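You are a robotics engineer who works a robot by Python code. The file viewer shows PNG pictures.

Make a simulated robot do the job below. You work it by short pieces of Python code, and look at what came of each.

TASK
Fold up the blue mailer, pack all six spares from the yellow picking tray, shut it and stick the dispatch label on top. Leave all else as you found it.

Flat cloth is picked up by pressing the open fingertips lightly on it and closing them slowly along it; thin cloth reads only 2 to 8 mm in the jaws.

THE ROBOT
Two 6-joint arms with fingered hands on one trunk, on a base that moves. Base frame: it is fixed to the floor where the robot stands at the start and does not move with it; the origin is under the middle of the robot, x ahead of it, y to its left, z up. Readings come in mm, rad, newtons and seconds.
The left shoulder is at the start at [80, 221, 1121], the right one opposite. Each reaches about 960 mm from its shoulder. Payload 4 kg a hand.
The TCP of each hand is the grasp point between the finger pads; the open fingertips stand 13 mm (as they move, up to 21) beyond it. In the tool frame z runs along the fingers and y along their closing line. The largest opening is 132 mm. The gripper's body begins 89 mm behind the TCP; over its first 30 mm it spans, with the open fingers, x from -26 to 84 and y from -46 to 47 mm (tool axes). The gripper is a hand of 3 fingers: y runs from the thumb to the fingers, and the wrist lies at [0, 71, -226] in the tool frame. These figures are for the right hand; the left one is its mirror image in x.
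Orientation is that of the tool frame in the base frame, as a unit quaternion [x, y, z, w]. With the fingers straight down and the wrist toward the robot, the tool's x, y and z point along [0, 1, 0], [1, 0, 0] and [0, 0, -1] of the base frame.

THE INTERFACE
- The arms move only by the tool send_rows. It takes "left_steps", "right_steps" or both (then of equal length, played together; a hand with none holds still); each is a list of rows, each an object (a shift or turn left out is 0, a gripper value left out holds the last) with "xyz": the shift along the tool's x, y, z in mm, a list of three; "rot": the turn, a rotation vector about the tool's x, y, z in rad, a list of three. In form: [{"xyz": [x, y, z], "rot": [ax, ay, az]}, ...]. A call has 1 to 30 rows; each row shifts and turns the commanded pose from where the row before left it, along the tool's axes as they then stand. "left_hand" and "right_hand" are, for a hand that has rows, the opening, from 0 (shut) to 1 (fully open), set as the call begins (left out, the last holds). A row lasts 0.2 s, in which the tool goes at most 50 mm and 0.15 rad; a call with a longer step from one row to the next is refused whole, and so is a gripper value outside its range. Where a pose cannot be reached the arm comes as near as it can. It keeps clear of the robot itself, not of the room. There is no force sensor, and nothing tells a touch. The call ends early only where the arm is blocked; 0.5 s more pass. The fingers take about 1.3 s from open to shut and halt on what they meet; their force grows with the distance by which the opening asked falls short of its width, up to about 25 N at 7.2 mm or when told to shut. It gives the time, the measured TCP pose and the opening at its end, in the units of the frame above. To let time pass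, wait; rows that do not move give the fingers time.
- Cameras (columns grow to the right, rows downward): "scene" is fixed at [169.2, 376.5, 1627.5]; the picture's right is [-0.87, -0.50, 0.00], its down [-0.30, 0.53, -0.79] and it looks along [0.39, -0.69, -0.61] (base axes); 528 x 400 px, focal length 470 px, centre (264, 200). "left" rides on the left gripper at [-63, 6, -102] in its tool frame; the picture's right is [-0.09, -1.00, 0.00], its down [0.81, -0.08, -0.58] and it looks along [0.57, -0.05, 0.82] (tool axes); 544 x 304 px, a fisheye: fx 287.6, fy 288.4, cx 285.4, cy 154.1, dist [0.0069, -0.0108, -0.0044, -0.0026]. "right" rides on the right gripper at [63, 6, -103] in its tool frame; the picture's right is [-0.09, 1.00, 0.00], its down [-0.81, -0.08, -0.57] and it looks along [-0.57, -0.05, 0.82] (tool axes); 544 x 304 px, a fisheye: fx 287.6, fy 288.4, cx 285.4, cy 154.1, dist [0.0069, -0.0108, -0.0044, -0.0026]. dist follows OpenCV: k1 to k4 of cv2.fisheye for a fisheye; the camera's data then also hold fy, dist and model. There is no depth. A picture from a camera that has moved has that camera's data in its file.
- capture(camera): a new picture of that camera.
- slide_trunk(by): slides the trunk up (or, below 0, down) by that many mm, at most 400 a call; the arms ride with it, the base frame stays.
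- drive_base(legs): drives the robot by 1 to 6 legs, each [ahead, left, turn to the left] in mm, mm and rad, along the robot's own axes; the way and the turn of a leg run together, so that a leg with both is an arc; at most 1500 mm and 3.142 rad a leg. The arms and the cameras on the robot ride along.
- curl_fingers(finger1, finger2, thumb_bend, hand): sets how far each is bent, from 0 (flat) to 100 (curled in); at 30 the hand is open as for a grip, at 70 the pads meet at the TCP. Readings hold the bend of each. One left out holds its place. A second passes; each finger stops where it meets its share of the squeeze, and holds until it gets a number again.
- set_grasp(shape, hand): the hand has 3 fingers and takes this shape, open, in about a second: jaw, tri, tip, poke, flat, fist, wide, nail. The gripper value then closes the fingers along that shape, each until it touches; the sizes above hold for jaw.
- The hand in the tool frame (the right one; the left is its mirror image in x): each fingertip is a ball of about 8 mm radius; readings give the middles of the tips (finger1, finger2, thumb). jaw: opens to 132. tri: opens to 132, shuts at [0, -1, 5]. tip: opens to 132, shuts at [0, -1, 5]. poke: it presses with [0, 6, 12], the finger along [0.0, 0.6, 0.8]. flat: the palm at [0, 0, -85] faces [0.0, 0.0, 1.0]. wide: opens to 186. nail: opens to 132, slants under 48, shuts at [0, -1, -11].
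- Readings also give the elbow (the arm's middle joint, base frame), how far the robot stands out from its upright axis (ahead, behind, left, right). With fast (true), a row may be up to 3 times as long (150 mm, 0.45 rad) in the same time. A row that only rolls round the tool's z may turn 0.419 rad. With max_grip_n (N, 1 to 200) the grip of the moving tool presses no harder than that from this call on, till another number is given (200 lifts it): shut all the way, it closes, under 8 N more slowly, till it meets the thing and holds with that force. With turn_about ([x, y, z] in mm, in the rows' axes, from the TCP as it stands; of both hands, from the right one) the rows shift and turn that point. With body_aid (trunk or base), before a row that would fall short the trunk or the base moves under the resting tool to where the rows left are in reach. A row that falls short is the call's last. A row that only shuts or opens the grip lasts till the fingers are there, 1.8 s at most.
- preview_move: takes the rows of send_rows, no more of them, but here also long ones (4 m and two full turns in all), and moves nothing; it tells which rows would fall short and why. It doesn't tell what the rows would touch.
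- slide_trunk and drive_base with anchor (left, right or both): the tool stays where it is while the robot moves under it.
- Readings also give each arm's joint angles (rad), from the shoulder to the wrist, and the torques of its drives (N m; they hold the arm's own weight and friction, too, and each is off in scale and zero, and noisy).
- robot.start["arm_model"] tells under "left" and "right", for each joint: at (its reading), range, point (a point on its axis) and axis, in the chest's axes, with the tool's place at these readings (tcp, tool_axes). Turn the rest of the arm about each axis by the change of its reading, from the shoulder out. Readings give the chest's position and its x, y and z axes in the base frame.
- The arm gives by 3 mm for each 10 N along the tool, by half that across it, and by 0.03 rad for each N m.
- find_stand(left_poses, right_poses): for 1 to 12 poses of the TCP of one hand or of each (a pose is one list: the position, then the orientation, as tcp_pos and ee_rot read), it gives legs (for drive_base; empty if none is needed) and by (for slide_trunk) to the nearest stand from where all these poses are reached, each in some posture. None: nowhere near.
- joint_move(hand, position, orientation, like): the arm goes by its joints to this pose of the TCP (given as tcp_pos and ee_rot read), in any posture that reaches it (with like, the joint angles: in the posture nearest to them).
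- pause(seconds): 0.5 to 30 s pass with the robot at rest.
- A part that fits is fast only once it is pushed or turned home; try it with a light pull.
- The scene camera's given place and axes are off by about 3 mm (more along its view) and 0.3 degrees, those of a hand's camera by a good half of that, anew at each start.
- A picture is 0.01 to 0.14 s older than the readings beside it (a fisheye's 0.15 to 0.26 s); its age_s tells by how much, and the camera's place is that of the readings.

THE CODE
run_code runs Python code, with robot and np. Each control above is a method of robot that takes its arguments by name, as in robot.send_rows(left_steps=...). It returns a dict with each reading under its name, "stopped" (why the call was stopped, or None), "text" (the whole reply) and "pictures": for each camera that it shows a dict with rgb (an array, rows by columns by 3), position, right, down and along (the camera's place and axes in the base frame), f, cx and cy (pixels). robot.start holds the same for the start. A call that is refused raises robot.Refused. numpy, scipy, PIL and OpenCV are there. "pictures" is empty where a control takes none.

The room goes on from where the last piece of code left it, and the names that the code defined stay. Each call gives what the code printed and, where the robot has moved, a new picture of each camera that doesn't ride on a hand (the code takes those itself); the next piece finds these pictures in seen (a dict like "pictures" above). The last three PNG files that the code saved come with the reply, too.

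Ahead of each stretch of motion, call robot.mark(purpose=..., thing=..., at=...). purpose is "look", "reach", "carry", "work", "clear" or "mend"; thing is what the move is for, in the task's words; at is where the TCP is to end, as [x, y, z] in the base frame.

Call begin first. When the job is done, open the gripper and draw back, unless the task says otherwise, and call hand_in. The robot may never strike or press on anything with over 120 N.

Request:
begin()

```text
The code runs in /workdir/runs/start0.
time: 0.0
left_tcp_pos: [728.9, 220.7, 590.3]
left_ee_rot: [0.685, 0.686, 0.175, 0.174]
left_grip_width: 131.9
left_shape: jaw
left_bend: [30.0, 30.0, 30.0]
left_fingertips: [[-12.0, 73.6, 5.0], [11.3, 74.3, 4.4], [-0.1, -74.7, 4.3]]
left_joint angles: [0.0, 0.644, 0.0, 0.981, 0.0, -1.82, 0.0]
left_joint torques: [0.54, 19.35, 0.55, 7.72, -0.02, -0.04, -0.11]
left_elbow: [336.4, 221.9, 846.5]
right_tcp_pos: [247.2, -233.4, 1182.4]
right_ee_rot: [0.707, 0.707, -0.001, -0.001]
right_grip_width: 131.8
right_shape: jaw
right_bend: [30.0, 30.0, 30.0]
right_fingertips: [[12.1, 73.7, 5.1], [-12.2, 73.5, 5.8], [-0.6, -74.7, 4.4]]
right_joint angles: [0.056, 1.403, 0.0, 2.276, 0.038, 1.909, -0.031]
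right_joint torques: [-2.65, 16.93, -0.63, -4.07, -0.02, -0.19, -0.04]
right_elbow: [458.2, -240.3, 1098.1]
trunk travel left (down, up): [-373.0, 467.0]
robot x, y, heading: [-0.9, -0.3, -0.0]
stands out: [807.0, 290.0, 292.0, 297.0]
chest position: [3.1, -0.5, 1120.9]
chest axes: [[1.0, 0.0, -0.0033], [0.0, 1.0, 0.0001], [0.0033, -0.0001, 1.0]]
at 0 s; pictures: scene
```

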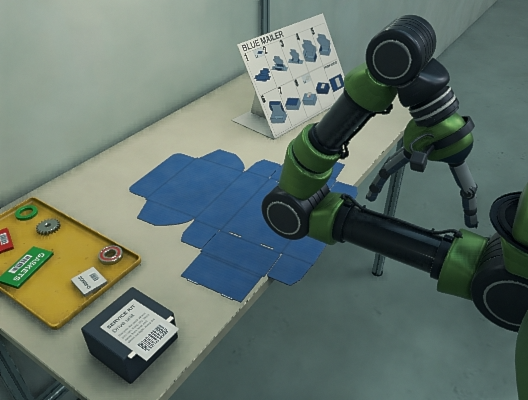

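```python
from PIL import Image
import cv2, json
print(robot.start.keys())
for k,v in robot.start.items():
    if k not in('pictures','text'): print(k, v)
def save(p,name,s=2):
    im=Image.fromarray(p['rgb']); im=im.resize((im.width*s,im.height*s),Image.LANCZOS); im.save(name)
P={}
for c in ['scene','left','right']:
    r=robot.capture(camera=c)
    P[c]=r['pictures'][c]
    print(c,{k:v for k,v in P[c].items() if k!='rgb'})
    save(P[c],c+'.png',3 if c=='scene' else 2)
```

```text
dict_keys(['stopped', 'text', 'time', 'left_tcp_pos', 'left_ee_rot', 'left_grip_width', 'left_shape', 'left_bend', 'left_fingertips', 'left_joint angles', 'left_joint torques', 'left_elbow', 'right_tcp_pos', 'right_ee_rot', 'right_grip_width', 'right_shape', 'right_bend', 'right_fingertips', 'right_joint angles', 'right_joint torques', 'right_elbow', 'trunk travel left (down, up)', 'robot x, y, heading', 'stands out', 'chest position', 'chest axes', 'pictures', 'arm_model'])
stopped None
time 0.0
left_tcp_pos [728.9, 220.7, 590.3]
left_ee_rot [0.685, 0.686, 0.175, 0.174]
left_grip_width 131.9
left_shape jaw
left_bend [30.0, 30.0, 30.0]
left_fingertips [[-12.0, 73.6, 5.0], [11.3, 74.3, 4.4], [-0.1, -74.7, 4.3]]
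left_joint angles [0.0, 0.644, 0.0, 0.981, 0.0, -1.82, 0.0]
left_joint torques [0.54, 19.35, 0.55, 7.72, -0.02, -0.04, -0.11]
left_elbow [336.4, 221.9, 846.5]
right_tcp_pos [247.2, -233.4, 1182.4]
right_ee_rot [0.707, 0.707, -0.001, -0.001]
right_grip_width 131.8
right_shape jaw
right_bend [30.0, 30.0, 30.0]
right_fingertips [[12.1, 73.7, 5.1], [-12.2, 73.5, 5.8], [-0.6, -74.7, 4.4]]
right_joint angles [0.056, 1.403, 0.0, 2.276, 0.038, 1.909, -0.031]
right_joint torques [-2.65, 16.93, -0.63, -4.07, -0.02, -0.19, -0.04]
right_elbow [458.2, -240.3, 1098.1]
trunk travel left (down, up) [-373.0, 467.0]
robot x, y, heading [-0.9, -0.3, -0.0]
stands out [807.0, 290.0, 292.0, 297.0]
chest position [3.1, -0.5, 1120.9]
chest axes [[1.0, 0.0, -0.0033], [0.0, 1.0, 0.0001], [0.0033, -0.0001, 1.0]]
arm_model {'left': {'at': [0.0, 0.64455, 0.0, 0.98018, 0.0, -1.82073, 0.00017], 'range': [[-1.8675, 1.8675], [-1.15192, 2.16421], [0.0, 0.0], [0.03491, 2.56563], [-2.86234, 2.86234], [-2.00713, 2.00713], [-3.00197, 3.00197]], 'point': [[75.9, 220.9, 104.0], [76.3, 220.9, 0.4], [144.2, 220.9, -89.3], [332.9, 220.9, -275.7], [444.3, 220.9, -307.3], [676.5, 220.9, -294.0], [663.1, 220.9, -362.7]], 'axis': [[-0.0033, 0.0001, 1.0], [0.0, -1.0, 0.0001], [0.0, 0.0, 0.0], [0.0, -1.0, 0.0001], [-0.9984, -0.0001, -0.0573], [0.0, -1.0, 0.0001], [0.1914, 0.0001, 0.9815]], 'slides': [False, False, False, False, False, False, False], 'tcp': [723.9, 220.9, -525.6], 'tool_axes': [[-0.0003, 1.0, -0.0001], [0.8749, 0.0003, 0.4843], [0.4843, 0.0001, -0.8749]]}, 'right': {'at': [0.05672, 1.40324, 0.0, 2.27539, 0.03857, 1.90904, -0.03072], 'range': [[-1.8675, 1.8675], [-1.15192, 2.16421], [0.0, 0.0], [0.03491, 2.56563], [-2.86234, 2.86234], [-2.00713, 2.00713], [-3.00197, 3.00197]], 'point': [[75.9, -220.7, 104.0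], [76.3, -220.7, 0.4], [187.1, -227.0, -18.0], [451.8, -242.0, -23.4], [428.1, -240.7, 89.9], [308.6, -233.9, 289.4], [263.9, -233.9, 235.5]], 'axis': [[0.0033, -0.0001, -1.0], [-0.0566, -0.9984, -0.0001], [0.0, 0.0, 0.0], [-0.0566, -0.9984, -0.0001], [-0.5137, 0.029, 0.8575], [-0.0236, -0.9995, 0.0197], [-0.6386, -0.0001, -0.7696]], 'slides': [False, False, False, False, False, False, False], 'tcp': [239.2, -234.0, 63.4], 'tool_axes': [[0.0, 1.0, -0.0001], [1.0, 0.0, 0.0055], [0.0055, -0.0001, -1.0]]}}
scene {'position': array([ 169.2,  376.5, 1627.5]), 'right': array([-0.8677, -0.497 ,  0.    ]), 'down': array([-0.3028,  0.5286, -0.793 ]), 'along': array([ 0.3942, -0.6881, -0.6092]), 'f': 469.5, 'cx': 264.0, 'cy': 200.0, 'age_s': 0.114}
left {'position': array([684.1, 157.4, 682.3]), 'right': array([-0.8739, -0.093 , -0.4771]), 'down': array([-0.3426,  0.814 ,  0.469 ]), 'along': array([ 0.3448,  0.5733, -0.7432]), 'f': 287.6, 'cx': 285.4, 'cy': 154.1, 'fy': 288.4, 'dist': array([ 0.0069, -0.0108, -0.0044, -0.0026]), 'model': 'fisheye', 'age_s': 0.243}
right {'position': array([ 252. , -172.4, 1283.6]), 'right': array([ 9.956e-01, -9.420e-02, -2.000e-04]), 'down': array([-0.0769, -0.8139,  0.5758]), 'along': array([-0.0544, -0.5733, -0.8176]), 'f': 287.6, 'cx': 285.4, 'cy': 154.1, 'fy': 288.4, 'dist': array([ 0.0069, -0.0108, -0.0044, -0.0026]), 'model': 'fisheye', 'age_s': 0.206}
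at 0 s; pictures: scene.png, left.png, right.png
```

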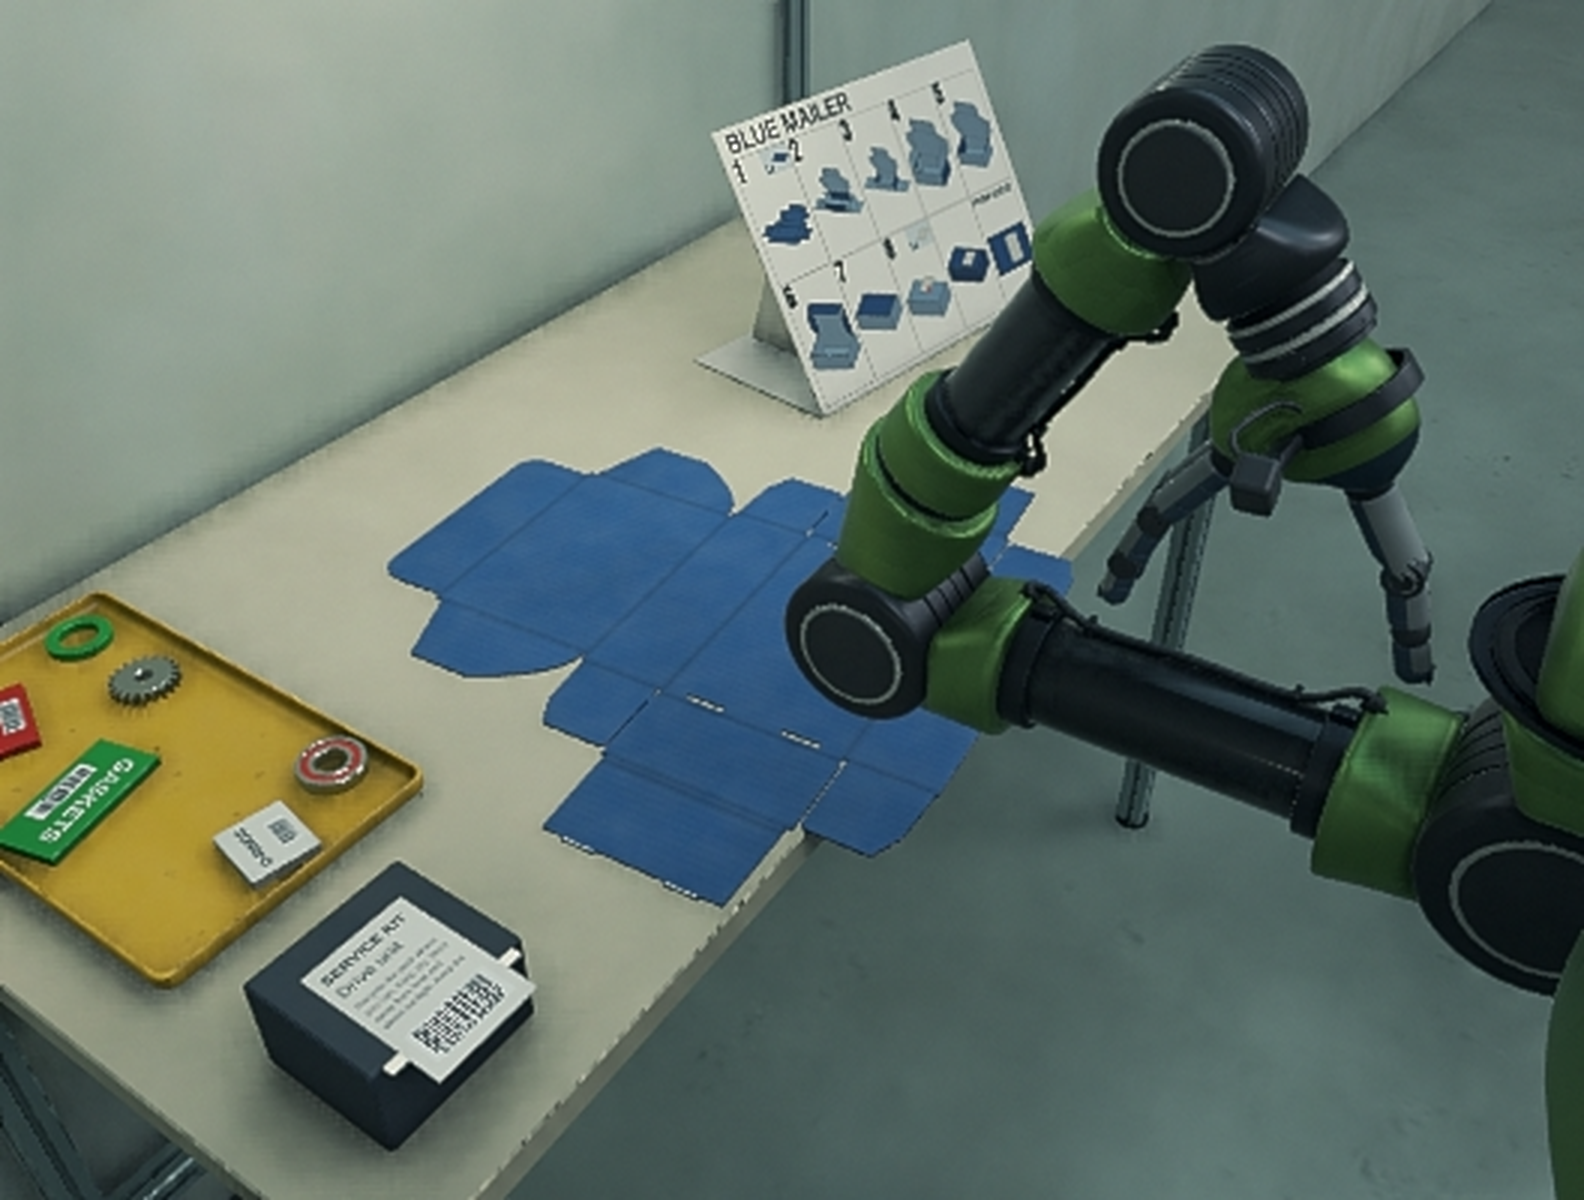

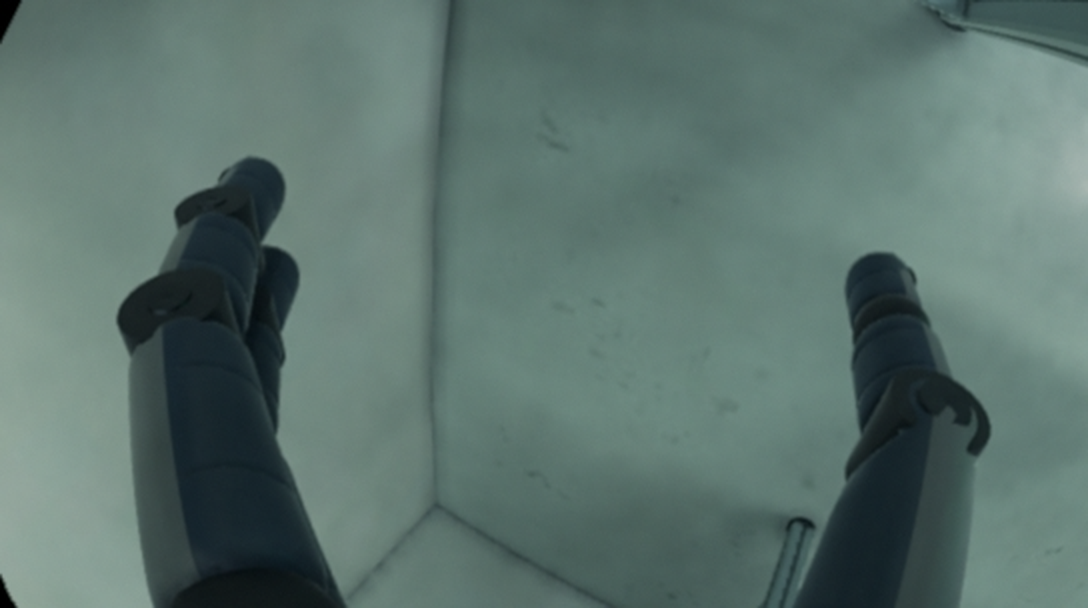

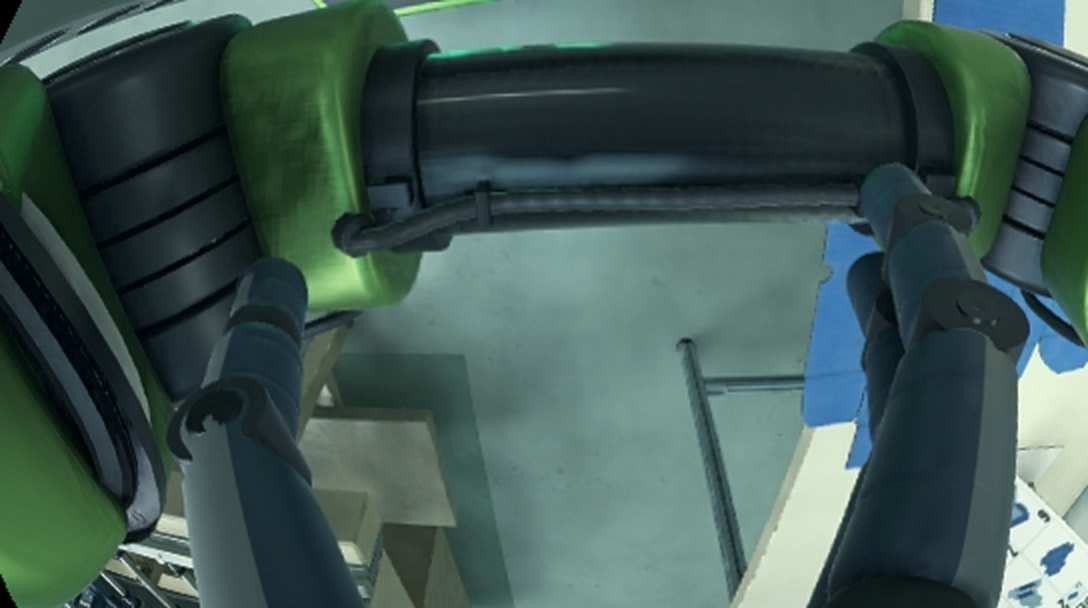

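```python
from scipy.spatial.transform import Rotation as Rot
np.set_printoptions(precision=1,suppress=True,linewidth=160)
def ray(p,u,v):
    if p.get('model')=='fisheye':
        x=(u-p['cx'])/p['f']; y=(v-p['cy'])/p['fy']; td=np.hypot(x,y); k=p['dist']; t=td
        for _ in range(20):
            t-= (t*(1+k[0]*t**2+k[1]*t**4+k[2]*t**6+k[3]*t**8)-td)/(1+3*k[0]*t**2+5*k[1]*t**4+7*k[2]*t**6+9*k[3]*t**8)
        s=np.sin(t)/max(td,1e-9); d=x*s*p['right']+y*s*p['down']+np.cos(t)*p['along']
    else:
        d=p['along']+(u-p['cx'])/p['f']*p['right']+(v-p['cy'])/p['f']*p['down']
    return np.array(p['position'],float), d/np.linalg.norm(d)
def proj(p,X):
    X=np.atleast_2d(np.array(X,float))-p['position']
    x=X@p['right'];y=X@p['down'];z=X@p['along']
    if p.get('model')=='fisheye':
        r=np.hypot(x,y);t=np.arctan2(r,z);k=p['dist'];td=t*(1+k[0]*t**2+k[1]*t**4+k[2]*t**6+k[3]*t**8)
        td=np.where(t>1.35,9,td)
        return np.stack([p['cx']+p['f']*td*x/np.maximum(r,1e-9),p['cy']+p['fy']*td*y/np.maximum(r,1e-9)],-1)
    return np.stack([p['cx']+p['f']*x/z,p['cy']+p['f']*y/z],-1)
def onz(p,u,v,z):
    o,d=ray(p,u,v); return o+d*(z-o[2])/d[2]
def tri(*obs):
    A=np.zeros((3,3));b=np.zeros(3);rs=[]
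    for p,u,v in obs:
        o,d=ray(p,u,v);M=np.eye(3)-np.outer(d,d);A+=M;b+=M@o;rs.append((o,M))
    X=np.linalg.solve(A,b); return X,[round(float(np.linalg.norm(M@(X-o))),1) for o,M in rs]
def crop(p,box,name,s=6,grid=None):
    x0,y0,x1,y1=box
    im=cv2.resize(p['rgb'][y0:y1,x0:x1],None,fx=s,fy=s,interpolation=cv2.INTER_CUBIC)
    if grid:
        for u in range((x0//grid+1)*grid,x1,grid):
            X=int((u-x0+.5)*s); cv2.line(im,(X,0),(X,8),(255,255,0),1); cv2.putText(im,str(u),(X-12,20),0,.4,(255,255,0),1)
        for v in range((y0//grid+1)*grid,y1,grid):
            Y=int((v-y0+.5)*s); cv2.line(im,(0,Y),(8,Y),(255,255,0),1); cv2.putText(im,str(v),(10,Y+4),0,.4,(255,255,0),1)
    Image.fromarray(im).save(name)
# average several stills for less grain
def still(c,n=6):
    ps=[robot.capture(camera=c)['pictures'][c] for _ in range(n)]
    p=dict(ps[-1]); p['rgb']=np.mean([q['rgb'].astype(float) for q in ps],0).round().astype(np.uint8); return p
S0=still('scene');R0=still('right')
crop(S0,(225,5,355,145),'a.png',8,10)
crop(S0,(120,140,370,310),'b.png',6,10)
crop(R0,(380,0,544,304),'c.png',4,10)
print(robot.capture(camera='scene')['time'])
```

```text
Traceback (most recent call last):
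  File "code2", line 45, in <module>
    print(robot.capture(camera='scene')['time'])
          ~~~~~~~~~~~~~~~~~~~~~~~~~~~~~^^^^^^^^
KeyError: 'time'
at 0 s; pictures: a.png, b.png, c.png
```

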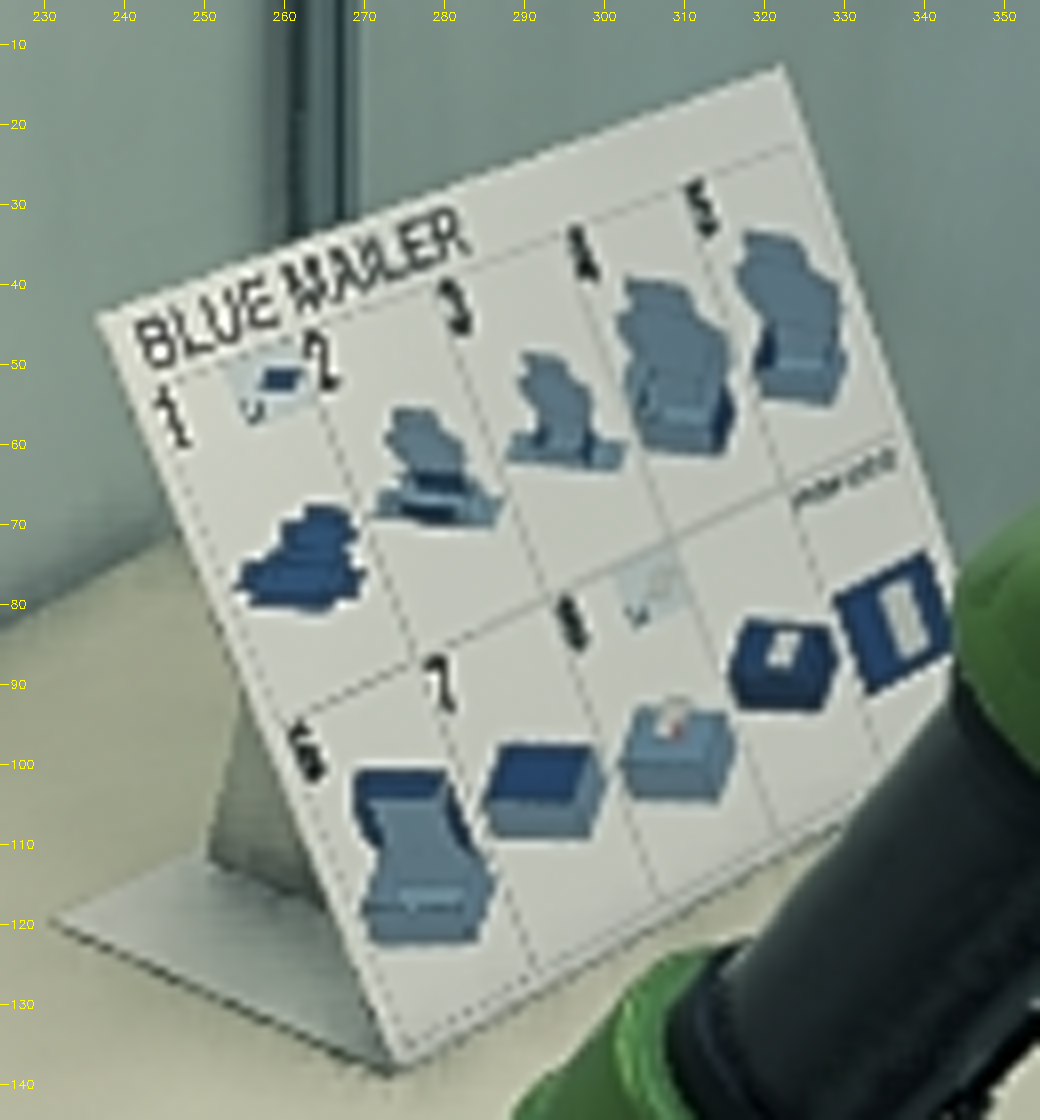

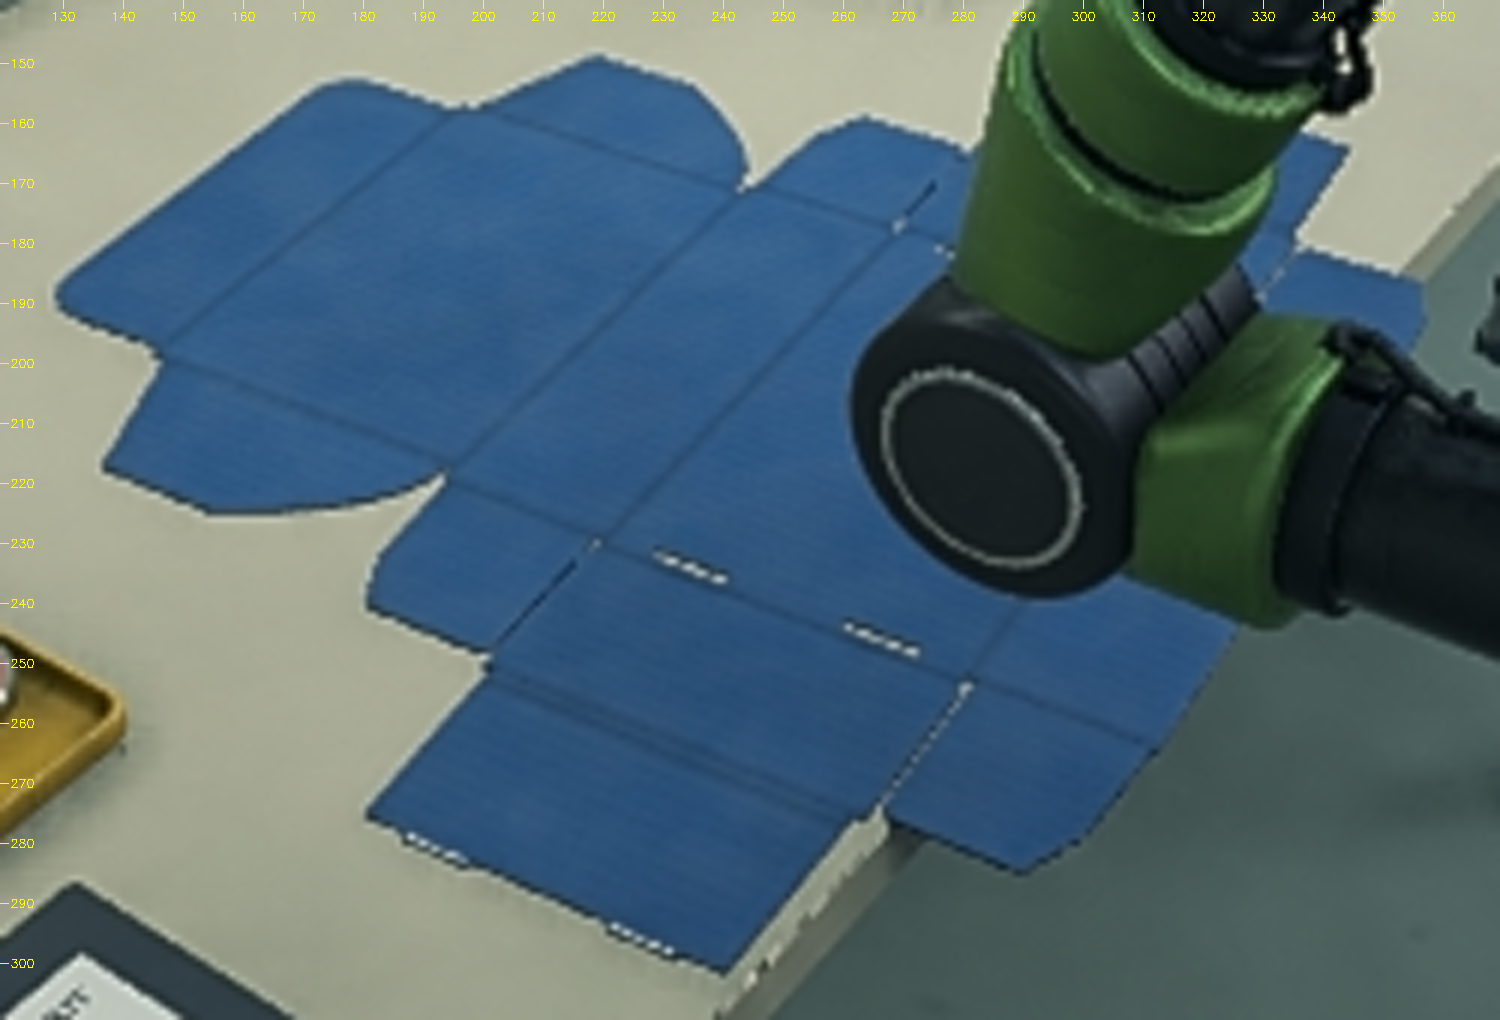

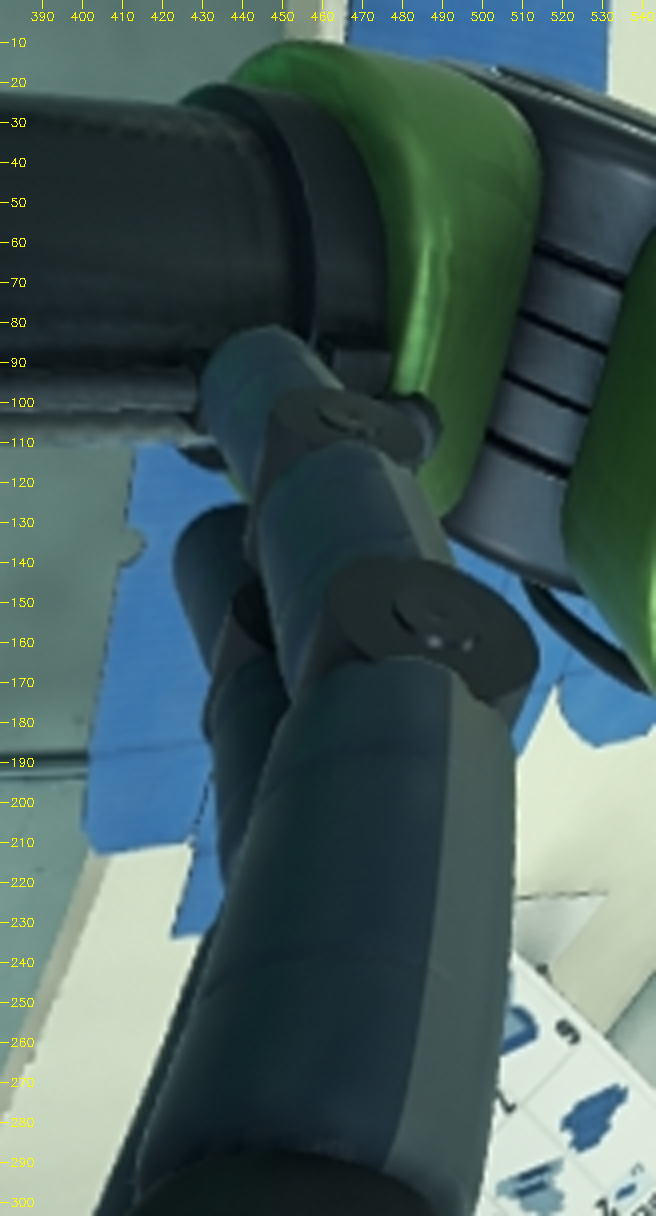

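```python
print(tri((S0,344,164.3),(R0,422.5,234)))
print(tri((S0,336.5,181),(R0,427,211)))
print(tri((S0,356.5,187),(R0,404,213)))
print(tri((S0,231,119),(R0,531,222.5)))
print(tri((S0,233,153.5),(R0,529,186)))
print(tri((S0,377,274),(R0,342.5,171)))
def ortho(p,z,x0,x1,y0,y1,s,name=None,g=50):
    xs=np.arange(x1,x0,-1/s);ys=np.arange(y1,y0,-1/s)
    X,Y=np.meshgrid(xs,ys,indexing='ij')
    uv=proj(p,np.stack([X.ravel(),Y.ravel(),np.full(X.size,z)],-1)).astype(np.float32).reshape(X.shape+(2,))
    im=cv2.remap(p['rgb'],uv[...,0],uv[...,1],cv2.INTER_CUBIC)
    if g:
        for x in range(int(np.ceil(x0/g)*g),int(x1),g):
            r=int(round((x1-x)*s)); cv2.line(im,(0,r),(10,r),(255,255,0),1);cv2.putText(im,str(x),(12,r+4),0,.4,(255,255,0),1)
            for y in range(int(np.ceil(y0/g)*g),int(y1),g):
                c=int(round((y1-y)*s)); cv2.circle(im,(c,r),1,(255,0,0),-1)
        for y in range(int(np.ceil(y0/g)*g),int(y1),g):
            c=int(round((y1-y)*s)); cv2.line(im,(c,0),(c,10),(255,255,0),1);cv2.putText(im,str(y),(c-15,22),0,.4,(255,255,0),1)
    if name: Image.fromarray(im).save(name)
    return im
```

```text
(array([ 529.1, -710.1,  892. ]), [1.6, 1.6])
(array([ 515. , -621.1,  895.7]), [0.4, 0.4])
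(array([ 452. , -600.9,  910.6]), [0.0, 0.0])
(array([ 966.7, -791.6,  881.4]), [4.1, 4.1])
(array([ 844.8, -616.1,  881.2]), [1.6, 1.6])
(array([  470.2, -1182.3,    48.2]), [4.9, 4.9])
at 0 s; pictures: none, as the robot has not moved
```

```python
ortho(S0,890,400,1100,-900,250,1.3,'a.png')
ortho(S0,892,430,1000,-750,-150,2.2,'b.png')
crop(S0,(0,185,190,395),'c.png',6,10)
```

```text
at 0 s; pictures: a.png, b.png, c.png
```

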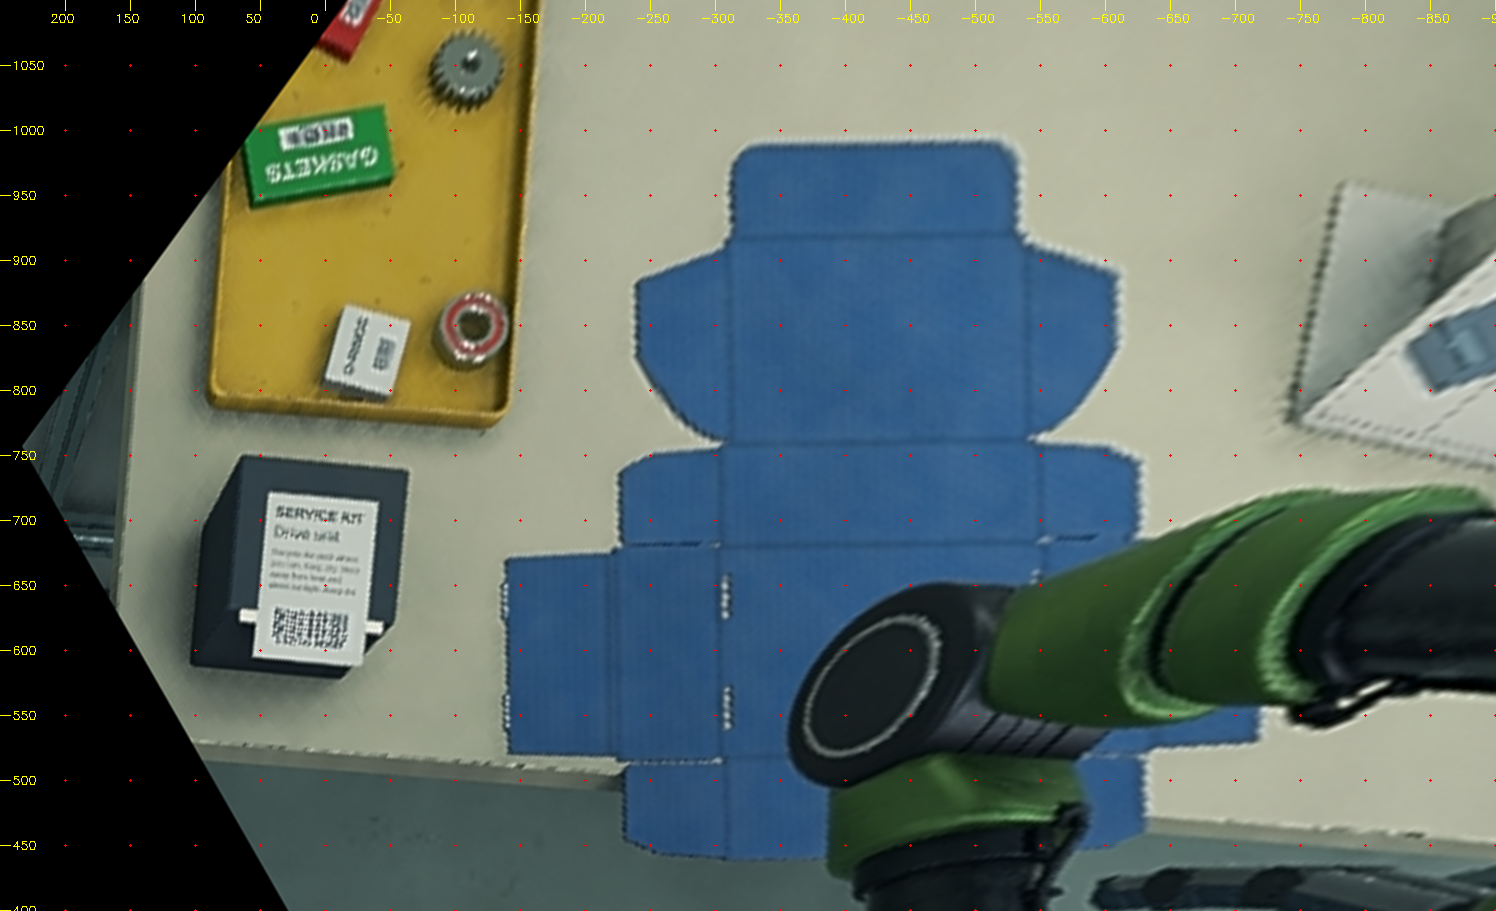

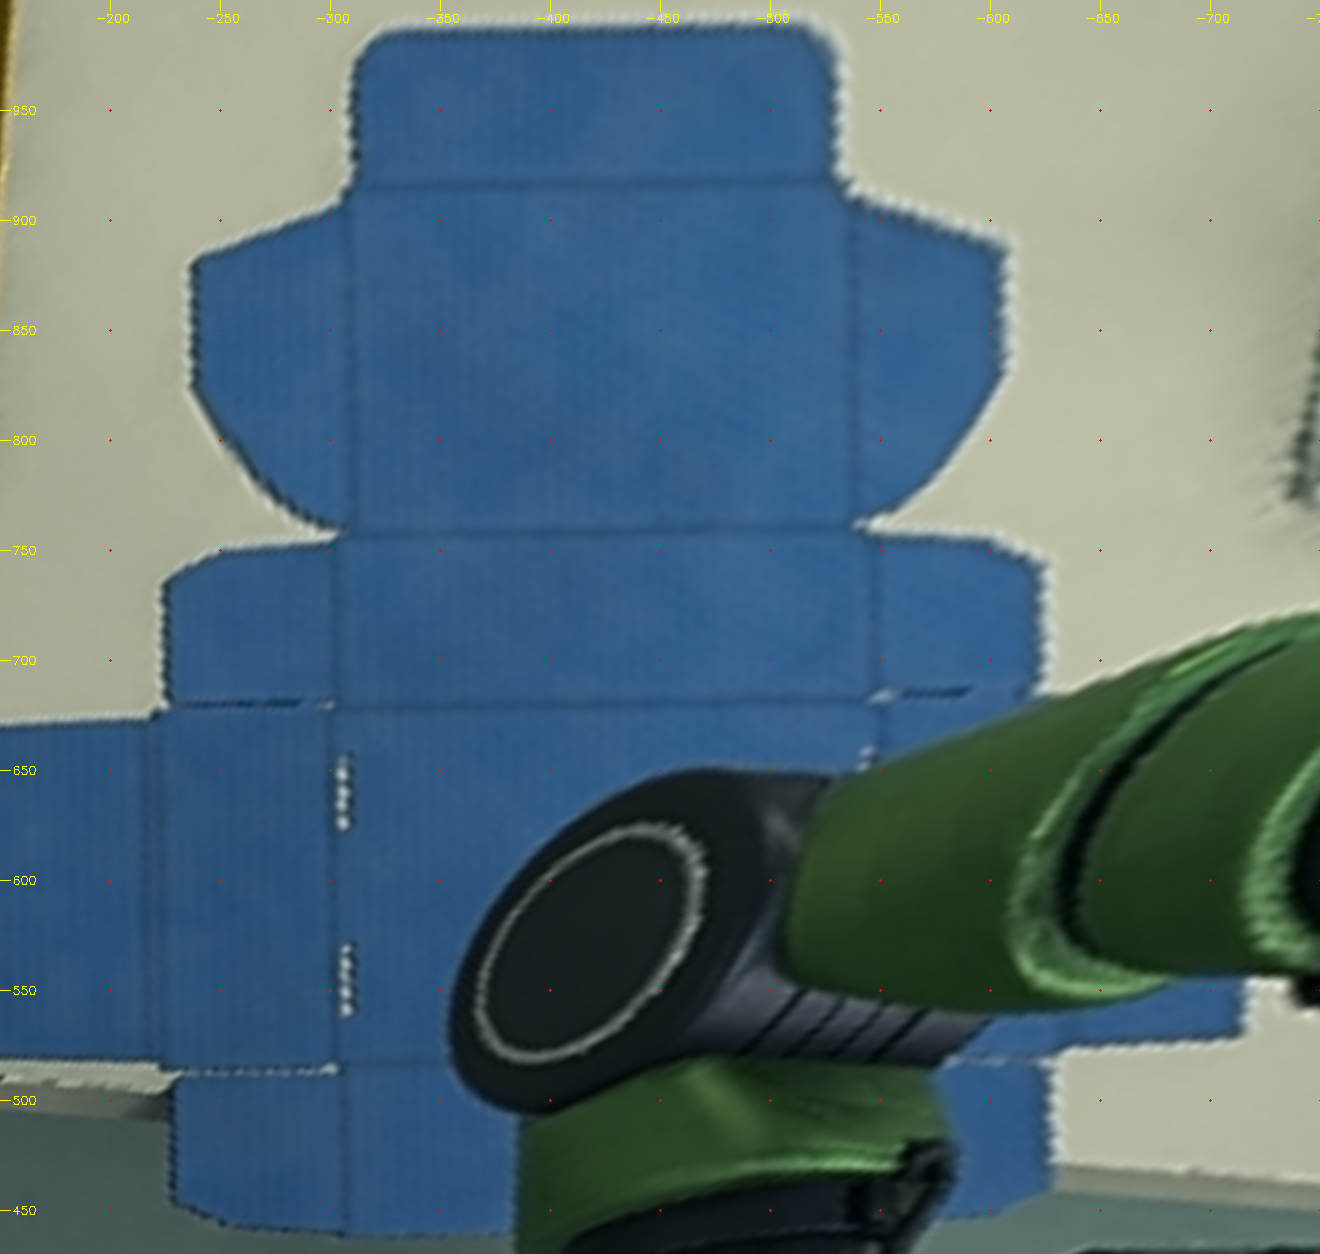

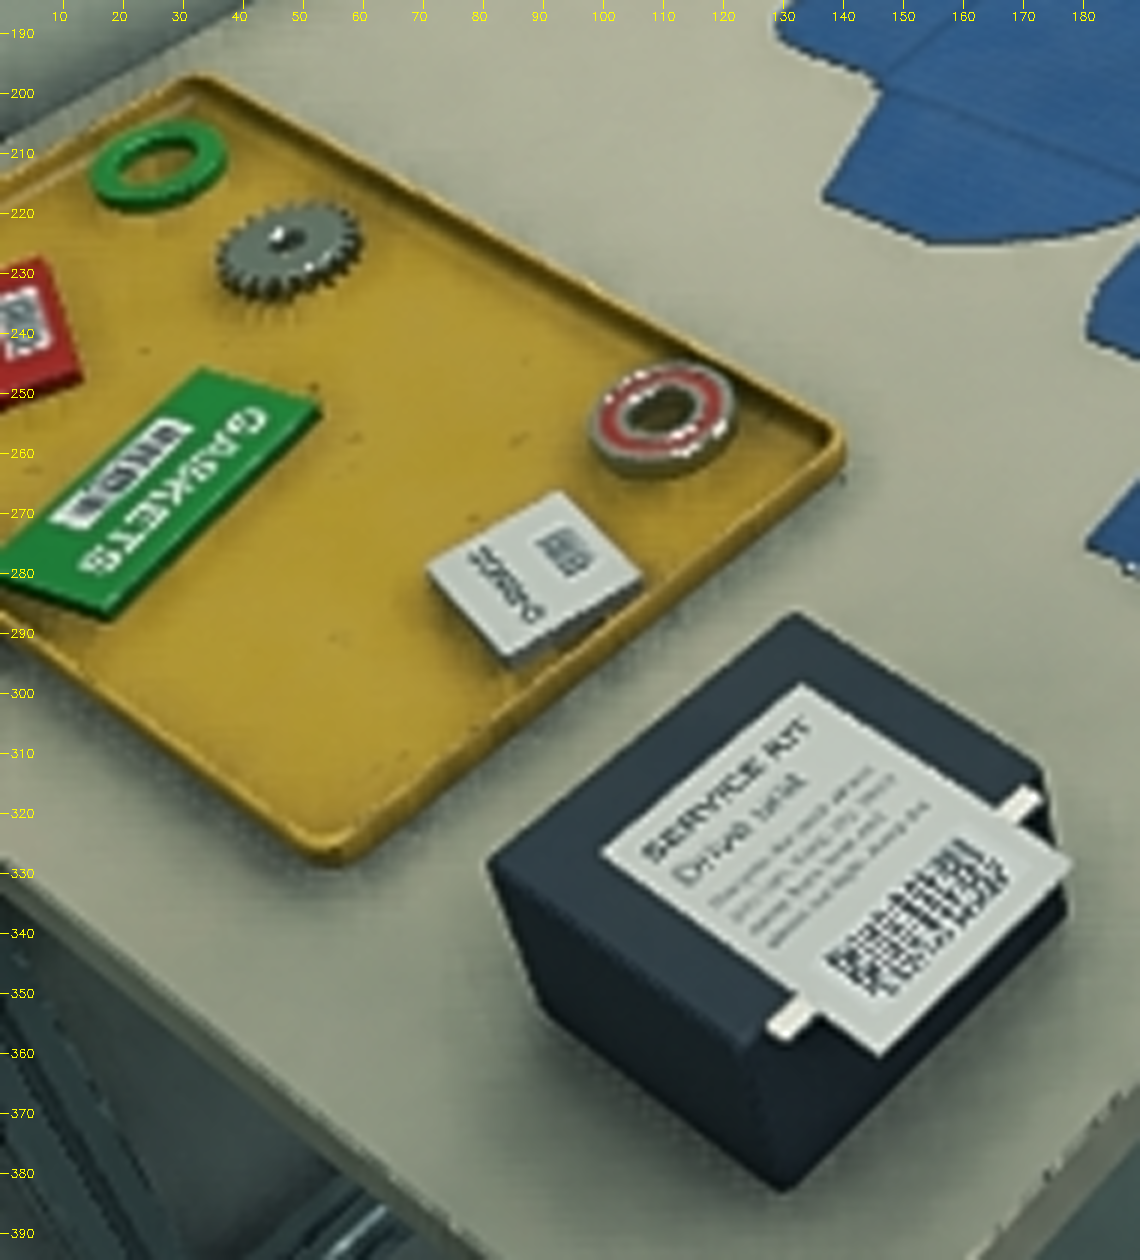

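```python
AM=robot.start['arm_model']; JI=[0,1,3,4,5,6]
def rv(v): return Rot.from_rotvec(v).as_matrix()
def rodr(a,t):
    K=np.array([[0,-a[2],a[1]],[a[2],0,-a[0]],[-a[1],a[0],0]]);return np.eye(3)+np.sin(t)*K+(1-np.cos(t))*K@K
MOD={}
for h in AM:
    m=AM[h]; ax=np.array(m['axis'],float)[JI]; ax/=np.linalg.norm(ax,axis=1)[:,None]
    MOD[h]=dict(at=np.array(m['at'])[JI],rng=np.array(m['range'])[JI],pt=np.array(m['point'],float)[JI],ax=ax,tcp=np.array(m['tcp']),R=Rot.from_matrix(np.array(m['tool_axes']).T).as_matrix())
def fk(h,q,ch):
    m=MOD[h];R=ch[1].copy();t=ch[0].copy();pts=[];axs=[]
    for i in range(6):
        pts.append(R@m['pt'][i]+t);axs.append(R@m['ax'][i])
        Ri=rodr(m['ax'][i],q[i]-m['at'][i]); t=t+R@(m['pt'][i]-Ri@m['pt'][i]);R=R@Ri
    return R@m['tcp']+t,R@m['R'],np.array(pts),np.array(axs)
def ik(h,p,Rg,q0,ch,it=60):
    q=np.array(q0,float);m=MOD[h]
    for _ in range(it):
        t,R,pts,axs=fk(h,q,ch)
        e=np.r_[(p-t)/300,Rot.from_matrix(Rg@R.T).as_rotvec()]
        if np.linalg.norm(e)<3e-4:break
        J=np.vstack([np.cross(axs,t-pts).T/300,axs.T])
        dq=J.T@np.linalg.solve(J@J.T+2e-4*np.eye(6),e); dq*=min(1,.4/np.abs(dq).max())
        q=np.clip(q+dq,m['rng'][:,0],m['rng'][:,1])
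    return q,np.linalg.norm(e)*300
def margin(h,q): m=MOD[h];return np.minimum(q-m['rng'][:,0],m['rng'][:,1]-q).min()
def ikall(h,p,Rg,ch):
    out=[]
    for q5,q6,q7 in [(0,-1,0),(1.2,-1,2),(-1.2,-1,-2),(1.2,-1,-2),(-1.2,-1,2),(2,1,0),(-2,1,0),(0,1,2),(0,1,-2)]:
        q,e=ik(h,np.array(p,float),Rg,[0,.3,1.2,q5,q6,q7],ch)
        if e<1 and not any(np.abs(q-o).max()<.05 for o in out): out.append(q)
    return out
def unit(v): v=np.array(v,float);return v/np.linalg.norm(v)
def ZY(z,y):
    z=unit(z);y=np.array(y,float);y=unit(y-z*(y@z));return np.stack([np.cross(y,z),y,z],1)
def ori(az,tilt=0,taz=None):
    # tool y azimuth az (deg) with fingers down; then fingers tilted by tilt toward azimuth taz (default: away from the wrist)
    a=np.radians(az);R=ZY([0,0,-1],[np.cos(a),np.sin(a),0])
    b=np.radians(az+180 if taz is None else taz)
    return rv(np.radians(tilt)*np.array([np.sin(b),-np.cos(b),0]))@R
ST=dict(robot.start)
def chest(st=None):
    st=st or ST;return np.array(st['chest position'],float),np.array(st['chest axes'],float).T
def pose(h,st=None):
    st=st or ST;return np.array(st[h+'_tcp_pos'],float),Rot.from_quat(st[h+'_ee_rot']).as_matrix()
def qnow(h): return np.array(ST[h+'_joint angles'])[JI]
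for h in('left','right'): print(fk(h,qnow(h),chest())[0],pose(h)[0])
np.set_printoptions(precision=2)
for bx,sz in[(60,1350),(60,1450),(120,1400)]:
    ch=(np.array([bx,-426,sz],float),np.eye(3));print('---',bx,sz)
    for nm,h,p,R in[('hold','left',[620,-380,897],ori(120,15)),('hold90','left',[620,-380,897],ori(90,15)),('front0','right',[470,-450,870],ori(-135,60)),('front0b','right',[470,-450,870],ori(45,60,45)),
      ('pinchF','right',[520,-426,940],ori(180)),('pinchF0','right',[520,-426,940],ori(0)),('scoopL','left',[820,-310,905],ori(90,60)),('backL','left',[640,-380,1020],ori(60,40)),('sideR','right',[600,-690,905],ori(-90,55)),('inR','right',[600,-530,915],ori(-90,-10))]:
        for q in ikall(h,p,R,ch): print(nm,q,'m%.2f'%margin(h,q),'elbow',fk(h,q,ch)[2][2].round())
print(onz(S0,0,329,890),onz(S0,79,395,890),onz(S0,170,398,890),onz(S0,267,277,890),onz(S0,360,180,890))
```

```text
[725.4 220.4 592.9] [728.9 220.7 590.3]
[ 242.5 -234.3 1183.3] [ 247.2 -233.4 1182.4]
--- 60 1350
hold [-0.15  0.16  1.84  0.71 -1.34  2.33] m0.66 elbow [ 234. -220.  987.]
hold [-0.15  0.16  1.84 -2.43  1.34 -0.81] m0.43 elbow [ 234. -220.  987.]
hold90 [-0.1   0.32  1.63  0.97 -1.71  1.94] m0.30 elbow [ 290. -220. 1006.]
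hold90 [-0.1   0.32  1.63 -2.18  1.71 -1.21] m0.30 elbow [ 290. -220. 1006.]
front0 [-0.2  -0.54  1.96  2.06 -0.67  1.09] m0.60 elbow [ -20. -678. 1009.]
front0 [-0.2  -0.54  1.96 -1.08  0.67 -2.05] m0.60 elbow [ -20. -678. 1009.]
front0b [-0.36 -0.38  2.22  0.14 -1.52 -0.41] m0.34 elbow [  39. -684.  988.]
pinchF [-0.61  0.14  2.09 -0.38 -1.63 -2.67] m0.33 elbow [ 210. -595.  985.]
pinchF [-0.61  0.14  2.09  2.76  1.63  0.47] m0.10 elbow [ 211. -595.  985.]
inR [-0.18  0.33  1.77  0.56 -1.94  2.  ] m0.07 elbow [ 292. -618. 1008.]
inR [-0.18  0.33  1.77 -2.59  1.94 -1.14] m0.07 elbow [ 292. -618. 1008.]
--- 60 1450
hold [-0.15  0.11  1.61  0.78 -1.14  2.13] m0.87 elbow [ 217. -217. 1082.]
hold [-0.15  0.11  1.61 -2.36  1.14 -1.01] m0.50 elbow [ 217. -217. 1082.]
hold90 [-0.1   0.28  1.38  0.95 -1.55  1.71] m0.46 elbow [ 278. -219. 1101.]
hold90 [-0.1   0.28  1.38 -2.19  1.55 -1.43] m0.46 elbow [ 278. -219. 1101.]
front0 [-0.2  -0.44  1.59  2.3  -0.82  0.76] m0.56 elbow [  15. -671. 1094.]
front0 [-0.2  -0.44  1.59 -0.84  0.82 -2.38] m0.63 elbow [  15. -671. 1094.]
front0b [-0.36 -0.39  1.94  0.15 -1.23 -0.45] m0.63 elbow [  38. -685. 1089.]
pinchF [-0.62  0.03  1.91 -0.39 -1.36 -2.56] m0.44 elbow [ 178. -618. 1077.]
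pinchF [-0.62  0.03  1.91  2.75  1.36  0.58] m0.11 elbow [ 178. -618. 1077.]
inR [-0.18  0.25  1.58  0.52 -1.71  1.86] m0.30 elbow [ 266. -623. 1097.]
inR [-0.18  0.25  1.58 -2.62  1.71 -1.28] m0.24 elbow [ 266. -623. 1097.]
--- 120 1400
hold [-0.18 -0.03  1.91  0.72 -1.24  2.27] m0.65 elbow [ 226. -210. 1025.]
hold [-0.18 -0.03  1.91 -2.42  1.24 -0.87] m0.44 elbow [ 226. -210. 1025.]
hold90 [-0.11  0.13  1.73  0.96 -1.65  1.88] m0.36 elbow [ 284. -215. 1034.]
hold90 [-0.11  0.13  1.73 -2.19  1.65 -1.27] m0.36 elbow [ 284. -215. 1034.]
front0 [-0.3  -0.64  1.85  2.36 -0.71  0.73] m0.50 elbow [  13. -704. 1076.]
front0 [-0.3  -0.64  1.85 -0.78  0.71 -2.41] m0.51 elbow [  13. -703. 1076.]
front0b [-0.48 -0.55  2.18  0.11 -1.3  -0.31] m0.38 elbow [  52. -723. 1061.]
pinchF [-0.72 -0.05  2.15 -0.44 -1.54 -2.54] m0.42 elbow [ 213. -633. 1024.]
pinchF [-0.72 -0.05  2.15  2.71  1.54  0.6 ] m0.16 elbow [ 213. -633. 1024.]
inR [-0.21  0.13  1.89  0.54 -1.86  1.98] m0.15 elbow [ 283. -628. 1034.]
inR [-0.21  0.13  1.89 -2.61  1.86 -1.16] m0.15 elbow [ 283. -628. 1034.]
[881.58 141.63 890.  ] [648.79 162.2  890.  ] [513.26  90.71 890.  ] [ 507.39 -226.65  890.  ] [ 463.57 -664.53  890.  ]
at 0 s; pictures: none, as the robot has not moved
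```

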